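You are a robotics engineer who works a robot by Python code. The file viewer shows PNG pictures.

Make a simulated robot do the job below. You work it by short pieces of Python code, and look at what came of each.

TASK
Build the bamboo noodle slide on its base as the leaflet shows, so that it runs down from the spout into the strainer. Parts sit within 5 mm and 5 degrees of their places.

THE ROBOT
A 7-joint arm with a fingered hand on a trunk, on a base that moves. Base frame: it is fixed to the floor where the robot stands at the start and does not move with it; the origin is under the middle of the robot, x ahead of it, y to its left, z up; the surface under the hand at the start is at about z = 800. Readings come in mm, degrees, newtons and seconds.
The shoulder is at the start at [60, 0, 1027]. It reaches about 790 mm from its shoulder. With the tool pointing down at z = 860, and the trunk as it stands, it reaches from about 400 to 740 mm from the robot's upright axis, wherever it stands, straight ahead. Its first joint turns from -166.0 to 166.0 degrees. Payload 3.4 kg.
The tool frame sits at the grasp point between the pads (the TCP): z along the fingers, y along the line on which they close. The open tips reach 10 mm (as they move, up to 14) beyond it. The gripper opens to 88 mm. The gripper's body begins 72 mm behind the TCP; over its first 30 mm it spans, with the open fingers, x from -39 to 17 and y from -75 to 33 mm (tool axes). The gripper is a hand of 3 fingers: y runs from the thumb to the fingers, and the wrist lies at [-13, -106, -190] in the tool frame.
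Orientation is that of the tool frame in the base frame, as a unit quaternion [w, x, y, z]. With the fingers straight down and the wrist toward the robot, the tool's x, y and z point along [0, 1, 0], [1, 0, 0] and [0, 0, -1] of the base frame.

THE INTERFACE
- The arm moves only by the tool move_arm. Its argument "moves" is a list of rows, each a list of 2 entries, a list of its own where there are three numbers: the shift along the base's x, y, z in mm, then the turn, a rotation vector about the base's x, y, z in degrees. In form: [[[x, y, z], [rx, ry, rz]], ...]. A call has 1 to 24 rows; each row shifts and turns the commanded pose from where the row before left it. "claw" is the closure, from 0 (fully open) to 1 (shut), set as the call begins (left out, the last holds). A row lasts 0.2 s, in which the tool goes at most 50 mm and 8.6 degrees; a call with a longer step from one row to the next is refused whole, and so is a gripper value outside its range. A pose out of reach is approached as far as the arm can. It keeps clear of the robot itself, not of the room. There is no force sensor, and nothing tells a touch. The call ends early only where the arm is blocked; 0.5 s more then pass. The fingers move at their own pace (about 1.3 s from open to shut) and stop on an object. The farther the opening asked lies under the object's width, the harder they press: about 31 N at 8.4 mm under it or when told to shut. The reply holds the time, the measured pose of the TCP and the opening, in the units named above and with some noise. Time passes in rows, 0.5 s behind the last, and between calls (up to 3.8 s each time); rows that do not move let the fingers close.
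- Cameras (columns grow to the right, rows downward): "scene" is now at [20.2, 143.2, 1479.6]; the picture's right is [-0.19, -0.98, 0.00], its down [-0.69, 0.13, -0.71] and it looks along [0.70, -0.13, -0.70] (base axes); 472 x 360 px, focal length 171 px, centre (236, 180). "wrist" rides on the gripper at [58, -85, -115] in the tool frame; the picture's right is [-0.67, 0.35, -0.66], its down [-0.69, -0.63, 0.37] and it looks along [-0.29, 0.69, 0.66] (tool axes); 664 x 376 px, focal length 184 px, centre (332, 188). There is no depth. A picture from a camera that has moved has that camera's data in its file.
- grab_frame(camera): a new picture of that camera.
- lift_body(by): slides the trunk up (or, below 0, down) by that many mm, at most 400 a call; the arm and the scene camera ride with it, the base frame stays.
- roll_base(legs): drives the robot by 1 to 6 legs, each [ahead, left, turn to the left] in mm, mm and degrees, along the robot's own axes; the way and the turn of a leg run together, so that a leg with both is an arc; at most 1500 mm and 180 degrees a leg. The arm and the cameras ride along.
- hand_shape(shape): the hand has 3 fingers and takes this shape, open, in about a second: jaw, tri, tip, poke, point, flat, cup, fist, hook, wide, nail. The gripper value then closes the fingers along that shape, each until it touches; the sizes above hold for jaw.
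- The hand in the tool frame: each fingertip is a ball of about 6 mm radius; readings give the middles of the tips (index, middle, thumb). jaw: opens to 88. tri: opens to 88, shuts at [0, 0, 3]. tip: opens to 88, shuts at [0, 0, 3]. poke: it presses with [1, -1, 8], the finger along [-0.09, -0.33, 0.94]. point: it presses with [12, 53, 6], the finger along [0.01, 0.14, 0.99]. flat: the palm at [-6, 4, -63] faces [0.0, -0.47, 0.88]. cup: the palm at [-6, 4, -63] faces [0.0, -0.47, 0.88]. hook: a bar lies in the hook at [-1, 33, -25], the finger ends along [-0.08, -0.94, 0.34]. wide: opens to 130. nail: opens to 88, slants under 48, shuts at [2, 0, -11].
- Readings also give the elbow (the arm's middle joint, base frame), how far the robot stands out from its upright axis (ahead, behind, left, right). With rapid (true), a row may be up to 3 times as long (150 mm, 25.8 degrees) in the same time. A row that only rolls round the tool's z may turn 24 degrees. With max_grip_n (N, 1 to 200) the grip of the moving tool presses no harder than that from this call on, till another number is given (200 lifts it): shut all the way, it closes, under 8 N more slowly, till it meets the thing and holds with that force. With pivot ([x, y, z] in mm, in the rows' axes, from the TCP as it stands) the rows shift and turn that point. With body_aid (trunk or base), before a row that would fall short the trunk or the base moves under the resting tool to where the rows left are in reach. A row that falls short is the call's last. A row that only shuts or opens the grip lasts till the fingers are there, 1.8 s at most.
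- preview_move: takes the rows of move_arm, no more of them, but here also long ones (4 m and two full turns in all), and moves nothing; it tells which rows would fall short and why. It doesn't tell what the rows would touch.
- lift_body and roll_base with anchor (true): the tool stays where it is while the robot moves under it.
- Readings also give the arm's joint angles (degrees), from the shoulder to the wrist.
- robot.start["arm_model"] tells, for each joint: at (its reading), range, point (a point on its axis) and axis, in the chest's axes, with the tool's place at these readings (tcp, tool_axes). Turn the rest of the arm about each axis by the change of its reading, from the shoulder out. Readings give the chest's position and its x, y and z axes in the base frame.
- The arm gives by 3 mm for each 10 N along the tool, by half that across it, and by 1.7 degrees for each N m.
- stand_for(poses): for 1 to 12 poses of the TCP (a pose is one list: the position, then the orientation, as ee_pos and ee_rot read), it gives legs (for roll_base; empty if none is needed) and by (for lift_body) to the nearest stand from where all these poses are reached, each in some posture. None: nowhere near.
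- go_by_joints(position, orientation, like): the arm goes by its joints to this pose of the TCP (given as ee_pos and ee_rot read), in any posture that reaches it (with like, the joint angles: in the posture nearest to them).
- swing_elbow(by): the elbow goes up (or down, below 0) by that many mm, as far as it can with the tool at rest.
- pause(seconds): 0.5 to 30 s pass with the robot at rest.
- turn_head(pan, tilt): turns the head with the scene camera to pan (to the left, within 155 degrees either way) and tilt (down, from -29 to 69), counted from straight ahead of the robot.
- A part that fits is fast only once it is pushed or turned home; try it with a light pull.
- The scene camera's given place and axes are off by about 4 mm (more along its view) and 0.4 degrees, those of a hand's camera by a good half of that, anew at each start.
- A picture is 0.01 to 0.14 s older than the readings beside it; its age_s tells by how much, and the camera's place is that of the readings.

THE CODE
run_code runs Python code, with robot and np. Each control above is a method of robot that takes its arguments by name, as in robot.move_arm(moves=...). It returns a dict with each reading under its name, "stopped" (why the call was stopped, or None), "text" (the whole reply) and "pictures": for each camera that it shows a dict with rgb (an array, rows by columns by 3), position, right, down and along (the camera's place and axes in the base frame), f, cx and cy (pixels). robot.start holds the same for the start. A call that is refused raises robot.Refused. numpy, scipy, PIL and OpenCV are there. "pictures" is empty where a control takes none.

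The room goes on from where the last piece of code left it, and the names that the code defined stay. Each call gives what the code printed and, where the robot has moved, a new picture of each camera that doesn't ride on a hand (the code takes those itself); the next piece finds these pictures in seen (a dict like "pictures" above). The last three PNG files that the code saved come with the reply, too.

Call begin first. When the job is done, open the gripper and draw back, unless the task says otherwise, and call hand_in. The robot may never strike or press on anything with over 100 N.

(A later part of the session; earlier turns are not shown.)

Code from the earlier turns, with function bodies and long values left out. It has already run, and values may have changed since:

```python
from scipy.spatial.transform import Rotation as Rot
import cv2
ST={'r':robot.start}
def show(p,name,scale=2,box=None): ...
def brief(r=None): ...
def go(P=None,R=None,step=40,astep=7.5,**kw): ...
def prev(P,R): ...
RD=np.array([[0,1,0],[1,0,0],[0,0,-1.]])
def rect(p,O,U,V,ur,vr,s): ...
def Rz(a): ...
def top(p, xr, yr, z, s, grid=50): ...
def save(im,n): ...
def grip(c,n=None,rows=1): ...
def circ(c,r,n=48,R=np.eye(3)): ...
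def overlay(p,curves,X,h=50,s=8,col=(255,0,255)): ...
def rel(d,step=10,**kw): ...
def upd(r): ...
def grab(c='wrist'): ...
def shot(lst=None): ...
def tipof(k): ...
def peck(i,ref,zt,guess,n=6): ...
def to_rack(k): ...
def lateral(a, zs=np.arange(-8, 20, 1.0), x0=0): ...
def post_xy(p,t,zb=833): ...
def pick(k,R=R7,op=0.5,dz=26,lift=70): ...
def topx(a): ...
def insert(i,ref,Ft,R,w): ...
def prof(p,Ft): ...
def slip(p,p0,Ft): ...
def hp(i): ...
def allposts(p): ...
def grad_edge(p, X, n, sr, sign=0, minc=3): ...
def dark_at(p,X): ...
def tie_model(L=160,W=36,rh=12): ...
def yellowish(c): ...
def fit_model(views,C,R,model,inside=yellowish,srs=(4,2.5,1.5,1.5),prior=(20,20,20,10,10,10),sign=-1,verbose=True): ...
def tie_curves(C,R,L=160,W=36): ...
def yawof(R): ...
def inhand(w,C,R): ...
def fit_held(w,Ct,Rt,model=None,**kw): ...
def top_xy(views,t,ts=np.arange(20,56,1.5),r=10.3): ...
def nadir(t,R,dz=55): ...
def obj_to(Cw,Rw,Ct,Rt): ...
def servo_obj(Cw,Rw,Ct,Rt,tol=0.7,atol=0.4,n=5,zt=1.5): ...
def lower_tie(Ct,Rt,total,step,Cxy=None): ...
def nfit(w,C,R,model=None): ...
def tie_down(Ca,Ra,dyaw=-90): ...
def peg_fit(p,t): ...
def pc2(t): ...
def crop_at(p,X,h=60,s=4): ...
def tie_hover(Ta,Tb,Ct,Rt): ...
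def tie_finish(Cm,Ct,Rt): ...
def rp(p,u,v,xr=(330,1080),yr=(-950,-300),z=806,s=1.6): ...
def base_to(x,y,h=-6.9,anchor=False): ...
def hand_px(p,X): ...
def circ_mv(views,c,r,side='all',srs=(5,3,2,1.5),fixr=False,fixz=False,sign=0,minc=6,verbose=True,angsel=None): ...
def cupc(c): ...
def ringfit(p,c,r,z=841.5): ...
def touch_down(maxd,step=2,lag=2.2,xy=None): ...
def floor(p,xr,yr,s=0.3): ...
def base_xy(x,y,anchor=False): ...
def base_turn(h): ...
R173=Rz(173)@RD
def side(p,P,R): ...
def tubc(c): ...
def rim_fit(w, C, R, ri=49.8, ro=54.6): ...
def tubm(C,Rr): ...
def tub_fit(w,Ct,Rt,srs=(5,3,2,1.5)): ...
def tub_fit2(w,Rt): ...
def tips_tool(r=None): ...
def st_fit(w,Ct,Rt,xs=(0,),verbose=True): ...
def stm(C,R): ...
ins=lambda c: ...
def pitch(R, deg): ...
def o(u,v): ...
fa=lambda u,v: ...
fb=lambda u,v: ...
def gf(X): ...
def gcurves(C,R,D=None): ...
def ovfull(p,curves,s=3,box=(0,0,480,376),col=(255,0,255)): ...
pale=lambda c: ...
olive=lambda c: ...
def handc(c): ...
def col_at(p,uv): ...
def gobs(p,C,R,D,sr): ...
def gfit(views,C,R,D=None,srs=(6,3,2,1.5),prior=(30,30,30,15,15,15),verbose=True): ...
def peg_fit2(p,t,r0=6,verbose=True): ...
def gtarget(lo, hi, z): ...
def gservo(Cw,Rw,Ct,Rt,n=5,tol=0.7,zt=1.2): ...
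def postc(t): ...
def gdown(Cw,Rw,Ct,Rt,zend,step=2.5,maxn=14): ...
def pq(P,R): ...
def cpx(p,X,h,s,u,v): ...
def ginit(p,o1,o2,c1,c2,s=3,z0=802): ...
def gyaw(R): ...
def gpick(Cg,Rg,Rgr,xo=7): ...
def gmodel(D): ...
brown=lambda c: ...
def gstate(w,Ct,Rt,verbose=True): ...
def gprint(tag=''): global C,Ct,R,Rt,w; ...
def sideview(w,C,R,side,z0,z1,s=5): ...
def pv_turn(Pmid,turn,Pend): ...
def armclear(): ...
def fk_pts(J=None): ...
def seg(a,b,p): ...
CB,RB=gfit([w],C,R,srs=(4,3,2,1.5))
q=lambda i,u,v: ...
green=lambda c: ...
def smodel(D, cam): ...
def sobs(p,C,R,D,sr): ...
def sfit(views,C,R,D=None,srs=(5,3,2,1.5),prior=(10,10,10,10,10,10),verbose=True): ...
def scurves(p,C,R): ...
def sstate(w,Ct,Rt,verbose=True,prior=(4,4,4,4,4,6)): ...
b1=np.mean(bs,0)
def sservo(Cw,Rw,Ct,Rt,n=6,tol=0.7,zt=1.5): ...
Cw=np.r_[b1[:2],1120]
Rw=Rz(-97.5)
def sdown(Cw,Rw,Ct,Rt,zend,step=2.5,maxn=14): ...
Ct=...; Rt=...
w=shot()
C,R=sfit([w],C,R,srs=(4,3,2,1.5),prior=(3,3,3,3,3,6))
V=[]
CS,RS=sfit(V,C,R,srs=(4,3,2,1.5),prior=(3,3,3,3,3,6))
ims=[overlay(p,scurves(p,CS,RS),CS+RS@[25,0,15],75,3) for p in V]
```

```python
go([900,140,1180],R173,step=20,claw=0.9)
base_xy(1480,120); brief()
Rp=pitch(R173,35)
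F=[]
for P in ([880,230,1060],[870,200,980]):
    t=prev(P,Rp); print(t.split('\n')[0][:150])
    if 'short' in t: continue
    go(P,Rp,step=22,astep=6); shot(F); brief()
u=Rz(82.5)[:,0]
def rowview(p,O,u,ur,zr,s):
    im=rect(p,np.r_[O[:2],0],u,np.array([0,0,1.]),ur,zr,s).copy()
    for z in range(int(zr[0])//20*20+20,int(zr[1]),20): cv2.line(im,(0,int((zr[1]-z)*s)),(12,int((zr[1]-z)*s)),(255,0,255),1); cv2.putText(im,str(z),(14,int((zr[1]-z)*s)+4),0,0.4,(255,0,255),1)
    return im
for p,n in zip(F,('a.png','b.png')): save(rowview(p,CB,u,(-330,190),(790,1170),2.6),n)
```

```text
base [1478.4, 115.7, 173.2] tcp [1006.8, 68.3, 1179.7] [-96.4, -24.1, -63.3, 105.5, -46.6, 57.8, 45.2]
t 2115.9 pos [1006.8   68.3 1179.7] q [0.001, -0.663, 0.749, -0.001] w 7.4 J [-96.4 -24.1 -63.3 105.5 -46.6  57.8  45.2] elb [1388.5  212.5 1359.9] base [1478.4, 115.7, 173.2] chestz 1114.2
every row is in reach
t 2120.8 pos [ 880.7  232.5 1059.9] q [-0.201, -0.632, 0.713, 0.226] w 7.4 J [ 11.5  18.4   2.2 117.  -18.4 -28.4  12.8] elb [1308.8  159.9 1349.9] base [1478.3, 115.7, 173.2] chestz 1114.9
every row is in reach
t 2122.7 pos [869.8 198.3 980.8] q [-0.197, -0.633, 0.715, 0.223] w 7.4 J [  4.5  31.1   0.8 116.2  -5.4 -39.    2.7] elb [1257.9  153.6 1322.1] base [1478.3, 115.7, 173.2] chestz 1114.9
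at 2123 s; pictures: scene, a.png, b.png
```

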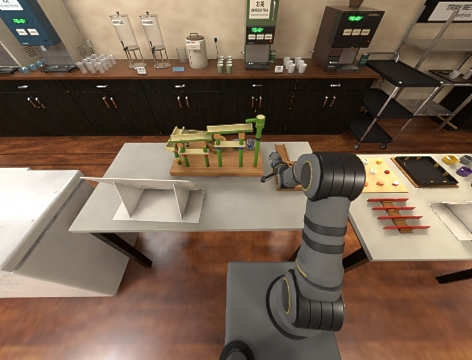

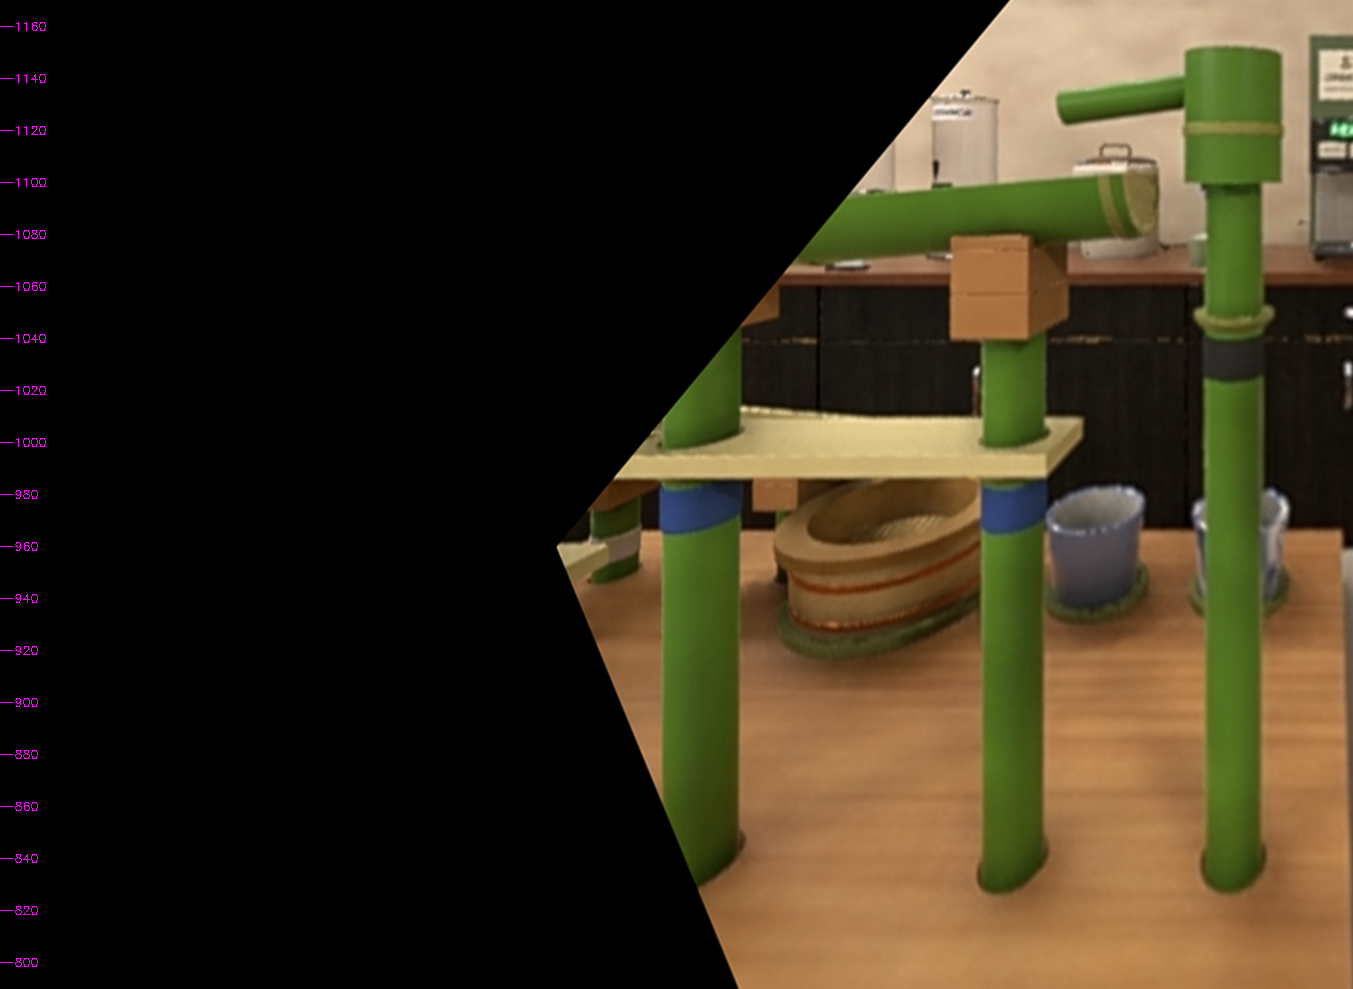

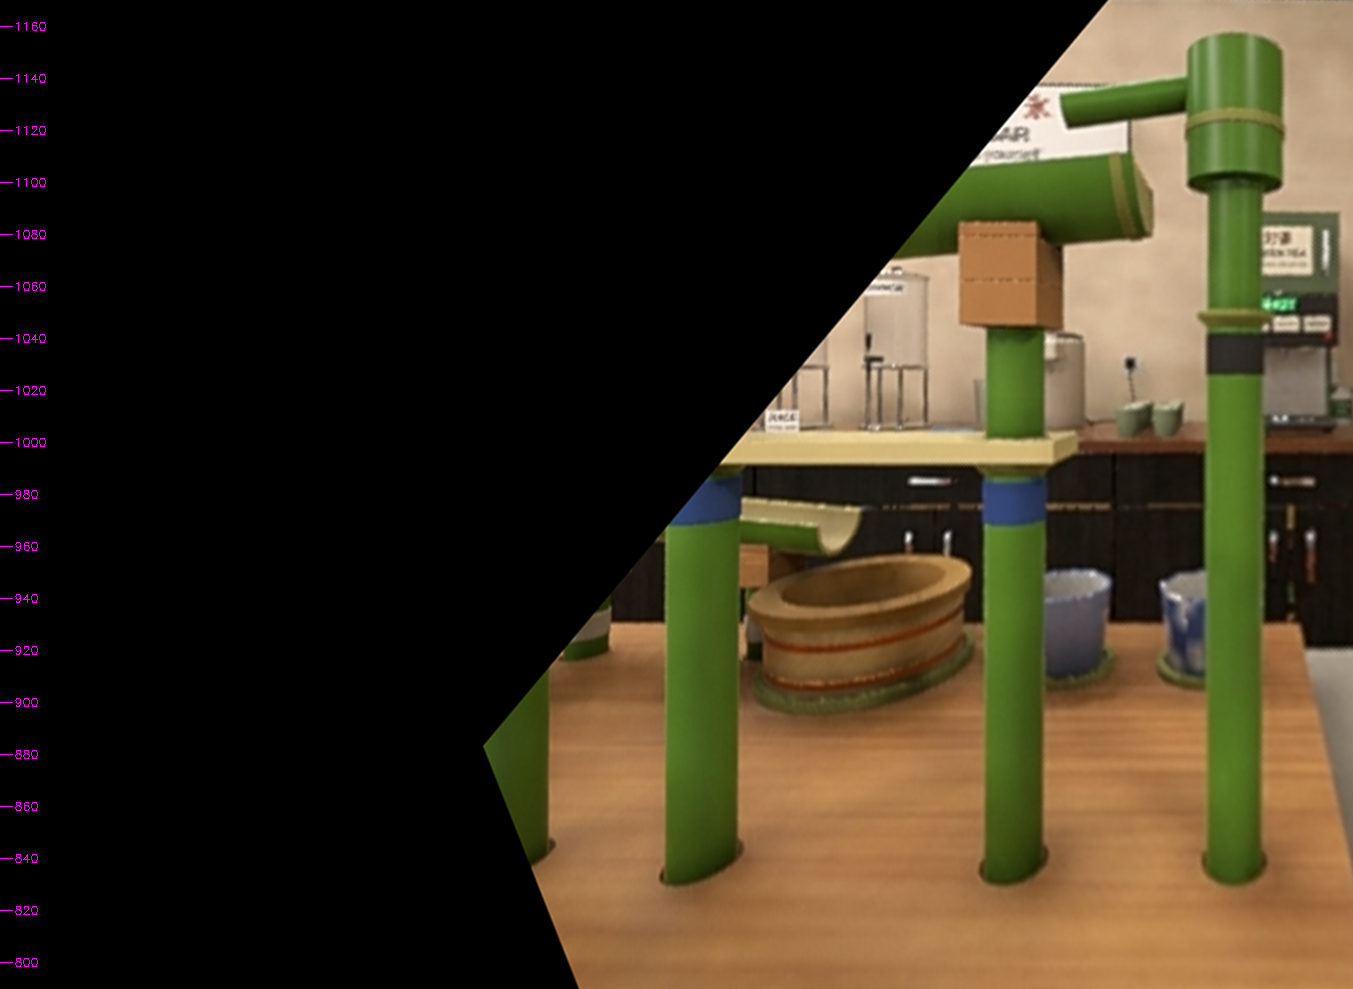

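```python
ims=[]
for p in V[:3]:
    c,r=sfit([p],CS,RS,srs=(3,2,1.5),prior=(2,2,0.5,0.5,0.5,6),verbose=False)
    b=np.r_[c[:2],837]
    ims.append(overlay(p,[circ(b,11.5)],b,22,10))
    print(c)
save(np.hstack(ims),'b.png')
F2=[]
go([950,100,1000],Rp,step=22)
for P in ([960,20,1020],):
    t=prev(P,Rp); print(t.split('\n')[0][:150]); print('camera',np.array(P)+Rp@np.array([58,-85,-115.]))
```

```text
[ 743.5  154.2 1098.7]
[ 743.7  154.5 1099. ]
[ 743.7  154.8 1098.5]
every row is in reach
camera [1087.5  -54.1 1065.4]
at 2124 s; pictures: scene, b.png
```

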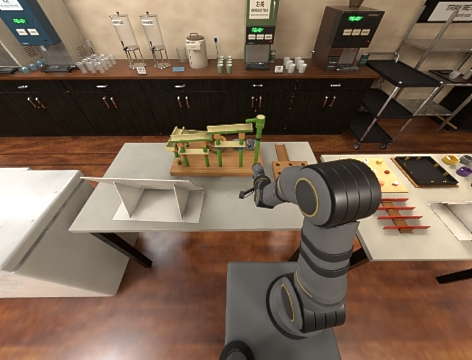

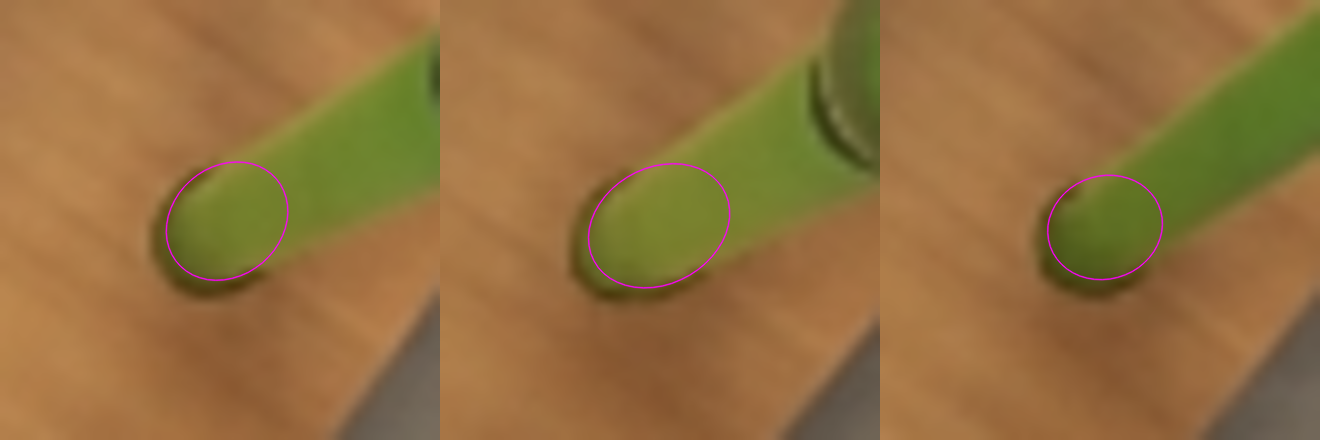

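```python
c,r=gfit(V,CB+[-1,2,0],RB,srs=(5,3,2,1.5),prior=(10,10,1,0.5,0.5,3))
print('cap in gutter frame',Rz(gyaw(r)).T@(CS-c),'nominal along',np.linalg.norm(hp(1)-(hp(2)+hp(3))/2))
go([960,40,1020],Rp,step=20); w=shot(F)
save(rowview(w,CB,u,(-360,190),(790,1170),2.4),'a.png'); show(w,'b.png',2)
```

```text
gut [ 726.5    9.2 1041.4] ypr [82.27, 0.49, -0.25] {'i+': 119, 'o-': 129, 'i-': 129, 'ei': 36, 'eo': 30, 'arc': 37, 'f-': 51, 'v-': 27} med 0.31
cap in gutter frame [146.3   2.7  57.1] nominal along 144.4216497568584
at 2126 s; pictures: scene, a.png, b.png
```

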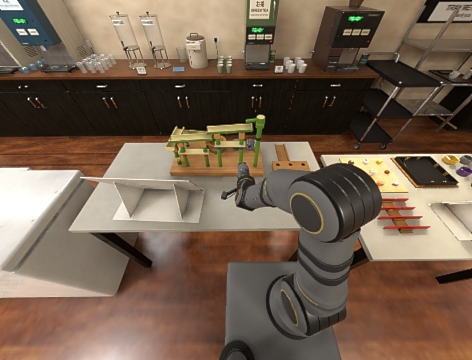

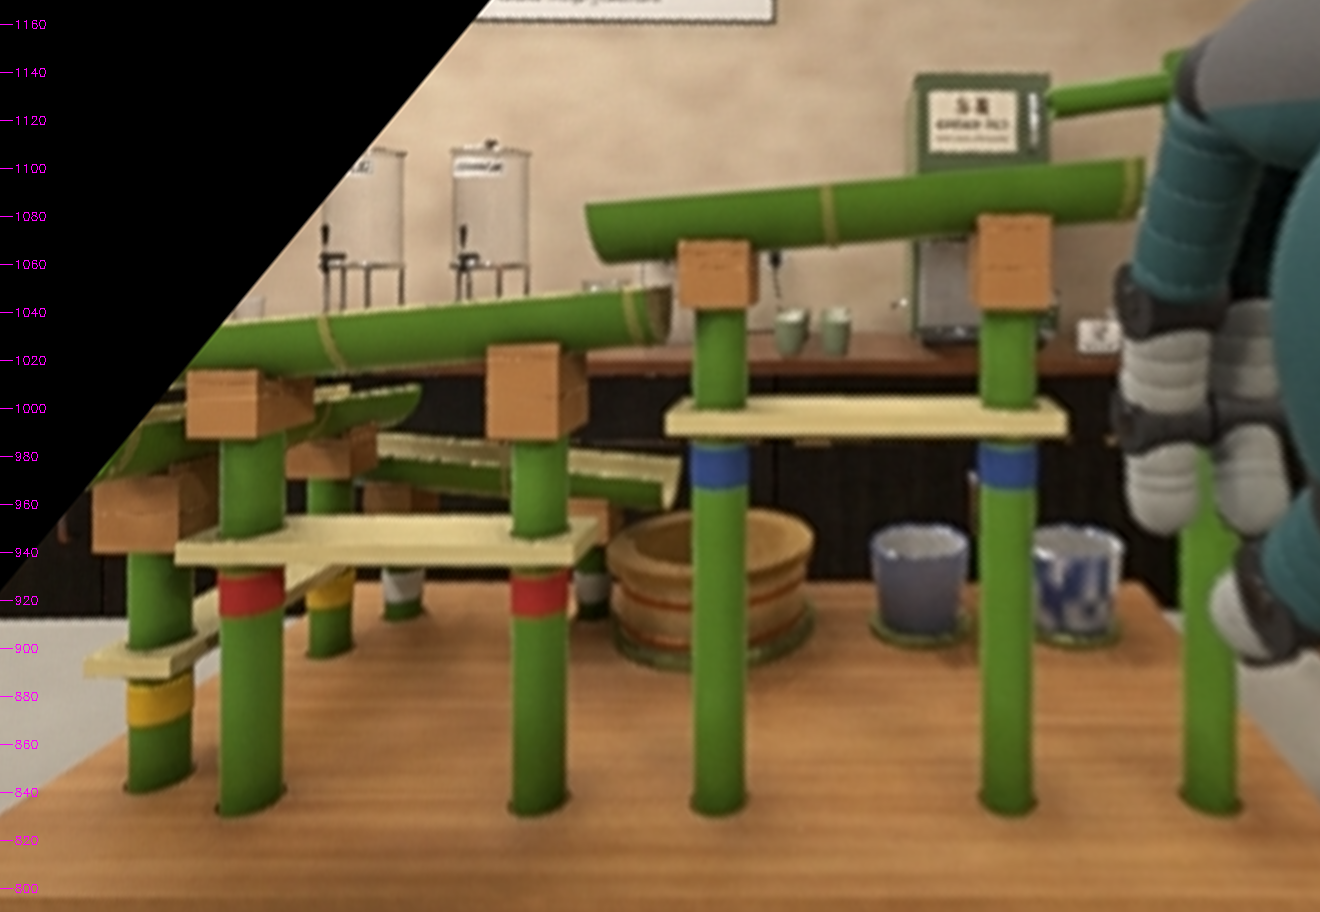

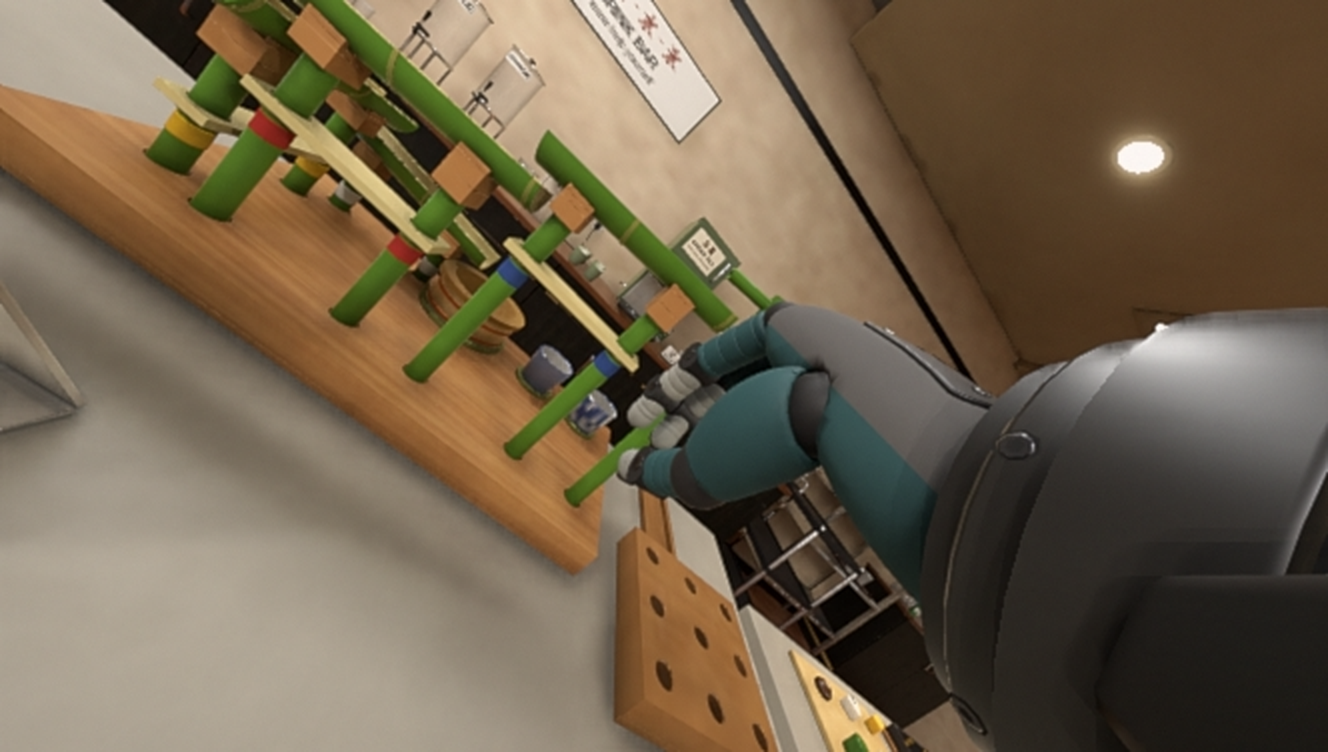

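```python
go([1000,110,1080],R173,step=22,astep=6)
base_xy(1480,400); brief()
Rq=pitch(Rz(225)@RD,30)
cam=np.array([915,365,1075.]); P=cam-Rq@np.array([58,-85,-115.]); print(P,P+Rq@np.array([-13,-106,-190.]))
t=prev(P,Rq); print(t)
if 'short' not in t:
    go(P,Rq,step=22,astep=6); w=shot(F); brief()
    O1=np.r_[CS[:2],0]; v=w['position']-O1; v[2]=0; v/=np.linalg.norm(v); uu=np.cross([0,0,1],v)
    im=rowview(w,O1,uu,(-200,60),(810,1170),3)
    cv2.line(im,(600,0),(600,im.shape[0]),(255,0,255),1)
    save(im,'a.png'); print(np.degrees(np.arctan2(v[1],v[0])))
    show(w,'b.png',2)
```

```text
STOPPED: stopped in leg 1: the robot was blocked (the scanner: something stands in the base's way); the commanded pose is now the measured one
!! stopped in leg 1: the robot was blocked (the scanner: something stands in the base's way); the commanded pose is now the measured one
base [1478.5, 325.6, 173.7] tcp [1000.8, 317.3, 1080.4] [-32.7, -3.9, -23.0, 119.7, 164.1, -27.9, -158.4]
t 2134.4 pos [1000.8  317.3 1080.4] q [-0.002, -0.661, 0.751, 0.001] w 7.1 J [ -32.7   -3.9  -23.   119.7  164.1  -27.9 -158.4] elb [1400.8  335.6 1375. ] base [1478.5, 325.6, 173.7] chestz 1114.7
[ 781.3  313.3 1017.9] [ 904.2  454.6 1129.5]
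would fall short: row 2 (row 2: joint 2, 7 at its end (1 is at the shoulder); short by 76.0 mm and 20.0 degrees; another posture of the arm reaches the last pose; with body_aid the robot looks for a place from which the rows are in reach)
fingertips at the last pose, as now bent (base frame): [[779.0, 300.0, 1020.0], [769.0, 311.0, 1020.0], [787.0, 319.0, 1010.0]]
at 2134 s; pictures: scene
```

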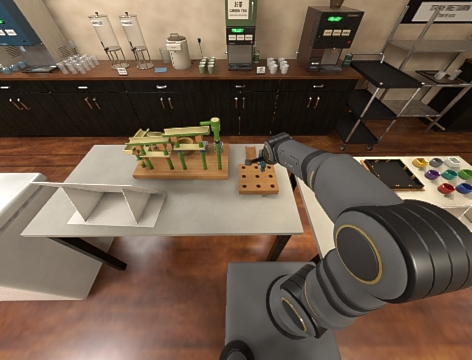

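```python
print(ST['r']['stands out'])
base_xy(1490,200)
upd(robot.turn_head(pan=-60,tilt=60)); s=grab('scene'); show(s,'a.png',3)
upd(robot.turn_head(pan=0,tilt=50))
```

```text
[518.0, 263.0, 260.0, 280.0]
base [1488.9, 195.5, 173.3] tcp [1013.3, 191.7, 1081.3] [-32.7, -3.9, -23.0, 119.7, 164.1, -27.9, -158.3]
at 2139 s; pictures: scene, a.png
```

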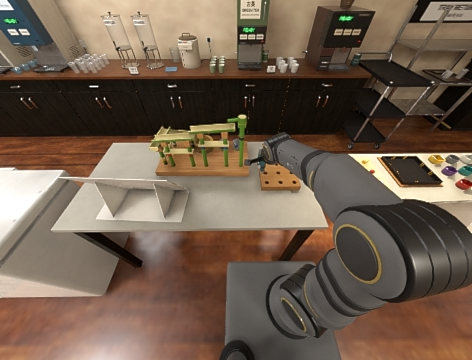

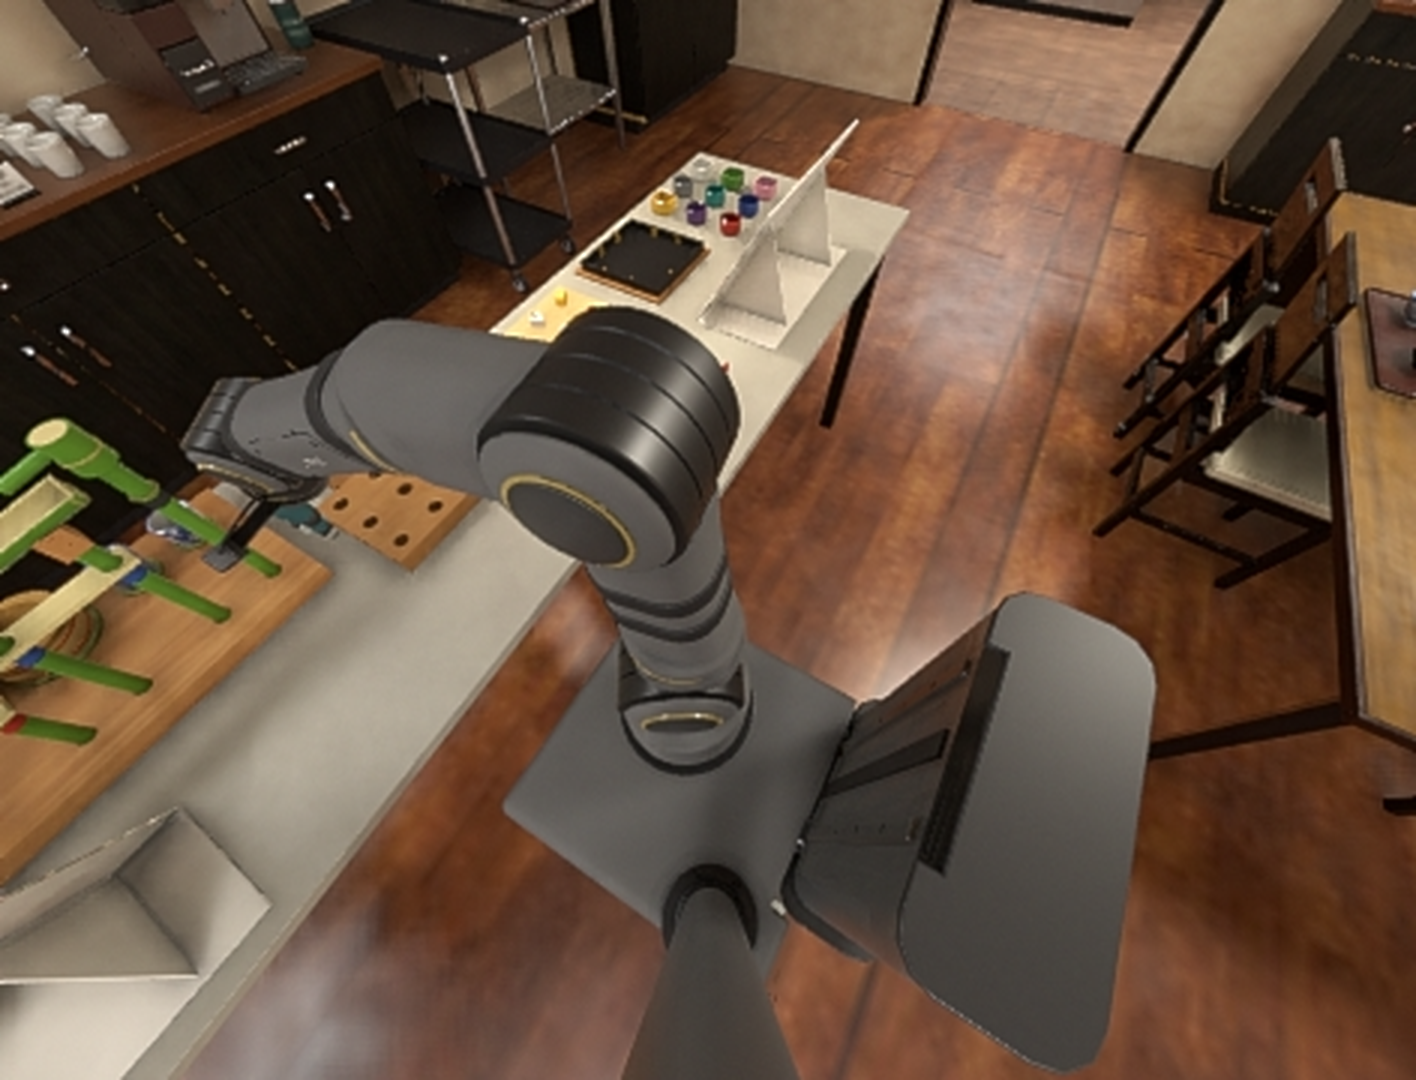

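```python
r=upd(robot.go_by_joints(position=[1030,150,1200],orientation=pq([0,0,0],R173)[3:],like=[20,-10,15,110,5,45,0])); brief()
grip(0.0)
base_xy(1420,0)
t=prev([800,-20,1290],R173); print(t.split('\n')[0])
if 'short' not in t: go([800,-20,1290],R173,step=30)
w=shot(); brief(); show(w,'a.png',2)
save(top(w,(430,830),(-380,230),930,2),'b.png')
go([990,40,1230],R173,step=30); base_xy(1560,0)
s=grab('scene'); show(s,'c.png',4,(90,80,400,260)); brief()
```

```text
t 2142.9 pos [1031.5  149.4 1199.7] q [0.002, -0.663, 0.749, 0.0] w 7.1 J [ 14.9 -11.9  27.4 104.3  -4.   50.4  15.6] elb [1445.3  181.3 1375.8] base [1488.9, 195.6, 173.3] chestz 1115.5
base [1422.4, 3.4, 173.3] tcp [959.3, -45.9, 1199.1] [14.9, -11.8, 27.4, 104.3, -4.0, 50.4, 15.6]
would fall short: row 1 (row 1: the arm is stretched; short by 8.0 mm and 0.0 degrees; no clear posture reaches the last pose from here; it does with the base 100.0 mm ahead and 0.0 to the left; it does with the tool turned by [2.0, 15.0, 0.0] degrees about the base axes; with body_aid the robot looks for a place from which the rows are in reach)
t 2151.8 pos [ 959.4  -45.4 1199.2] q [0.002, -0.663, 0.749, 0.0] w 79.6 J [ 14.9 -11.8  27.4 104.3  -4.   50.4  15.5] elb [1378.4  -16.  1376.5] base [1422.4, 3.6, 173.3] chestz 1114.7
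base [1559.7, -1.9, 173.1] tcp [1128.7, 36.1, 1230.6] [15.7, -17.3, 12.0, 104.6, 6.3, 55.5, -4.6]
t 2157.5 pos [1128.7   36.1 1230.6] q [-0.001, -0.662, 0.75, 0.001] w 79.6 J [ 15.7 -17.3  12.  104.6   6.3  55.5  -4.6] elb [1535.9  -19.7 1372.6] base [1559.7, -1.9, 173.1] chestz 1115.2
at 2158 s; pictures: scene, a.png, b.png, c.png
```

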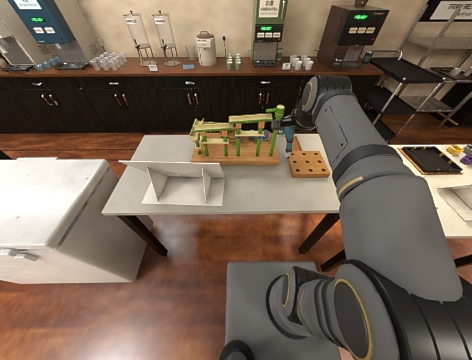

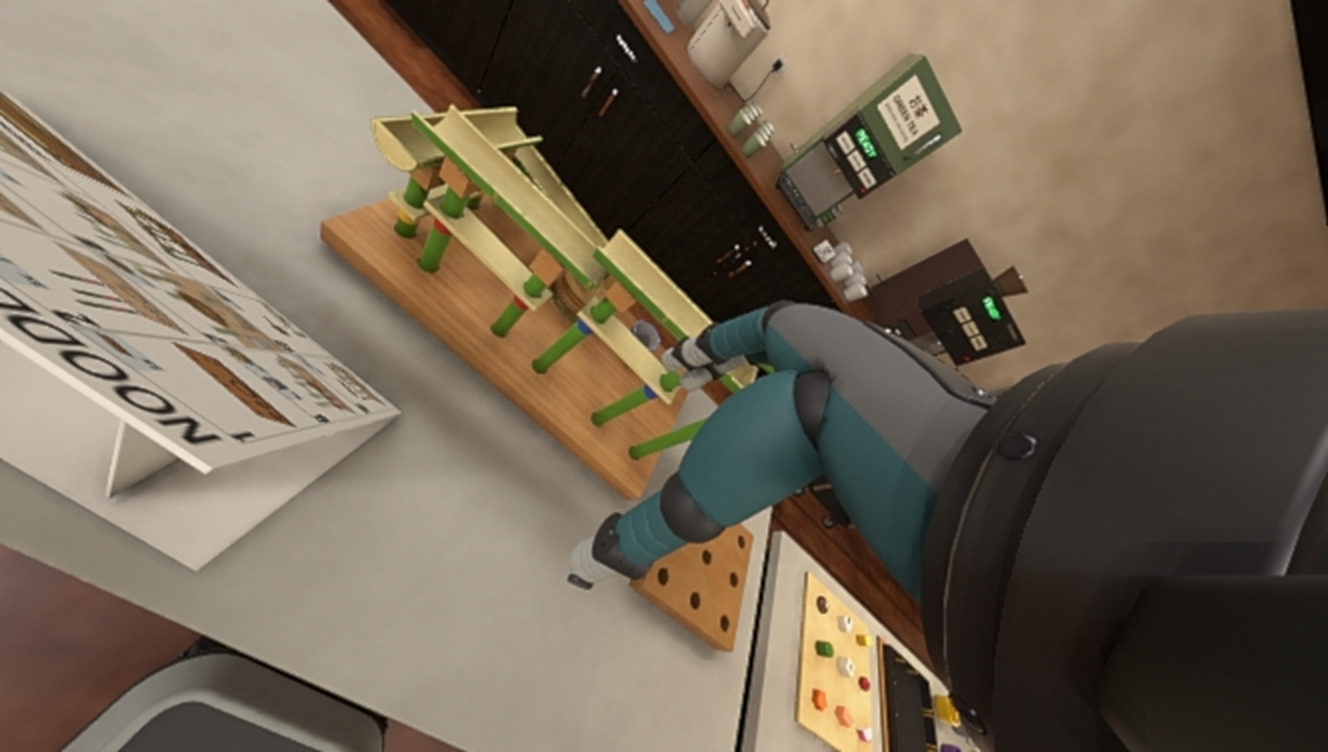

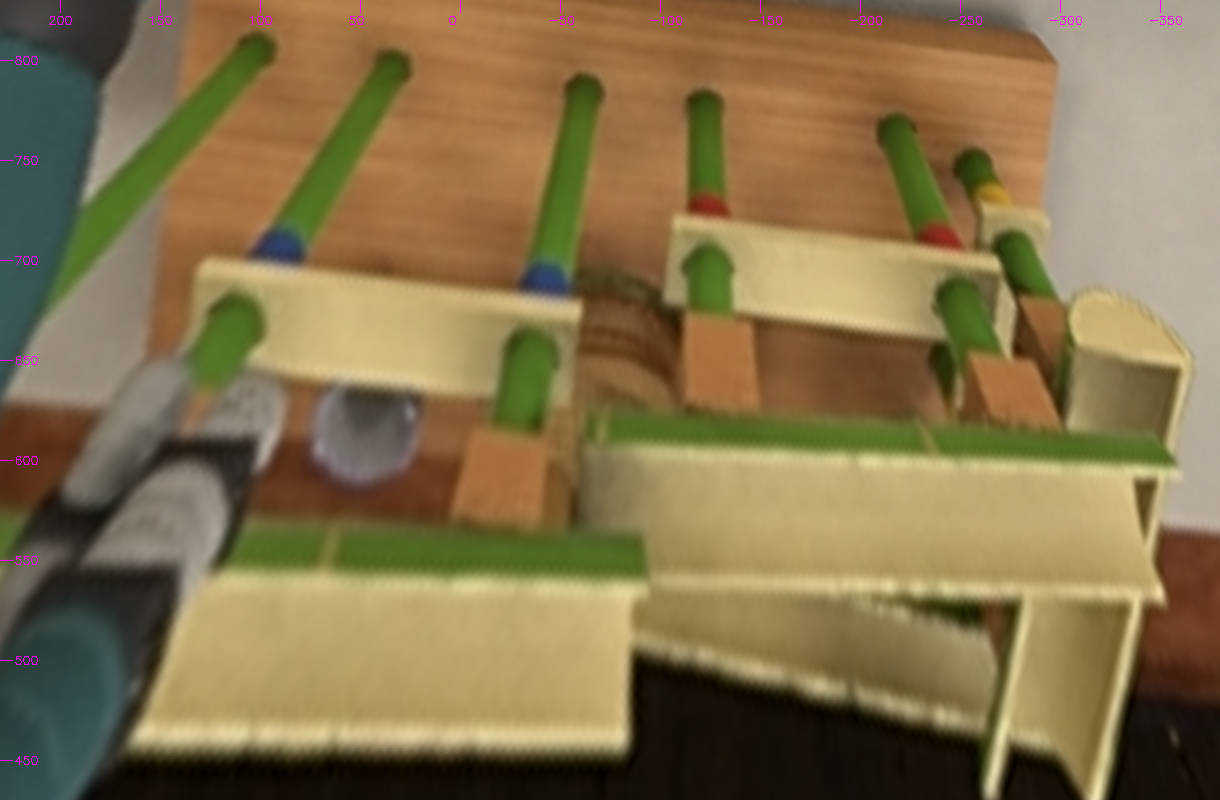

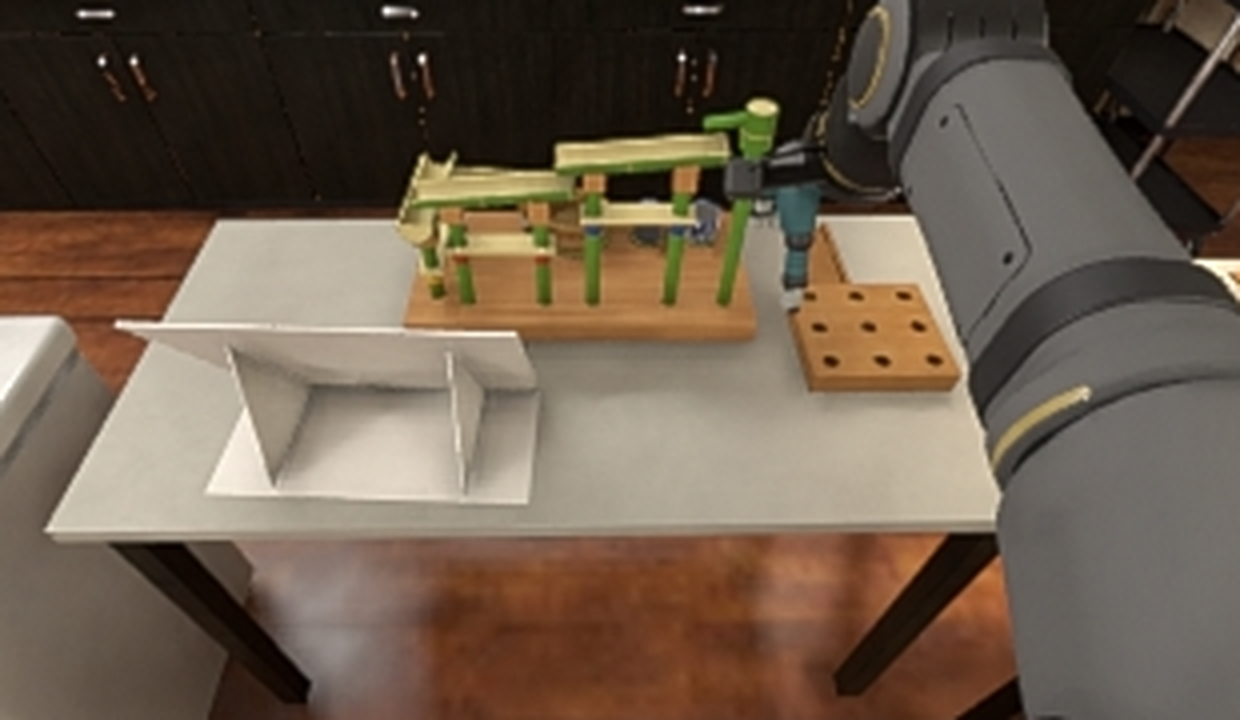

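Request:
hand_in()

```text
Handed in.
```

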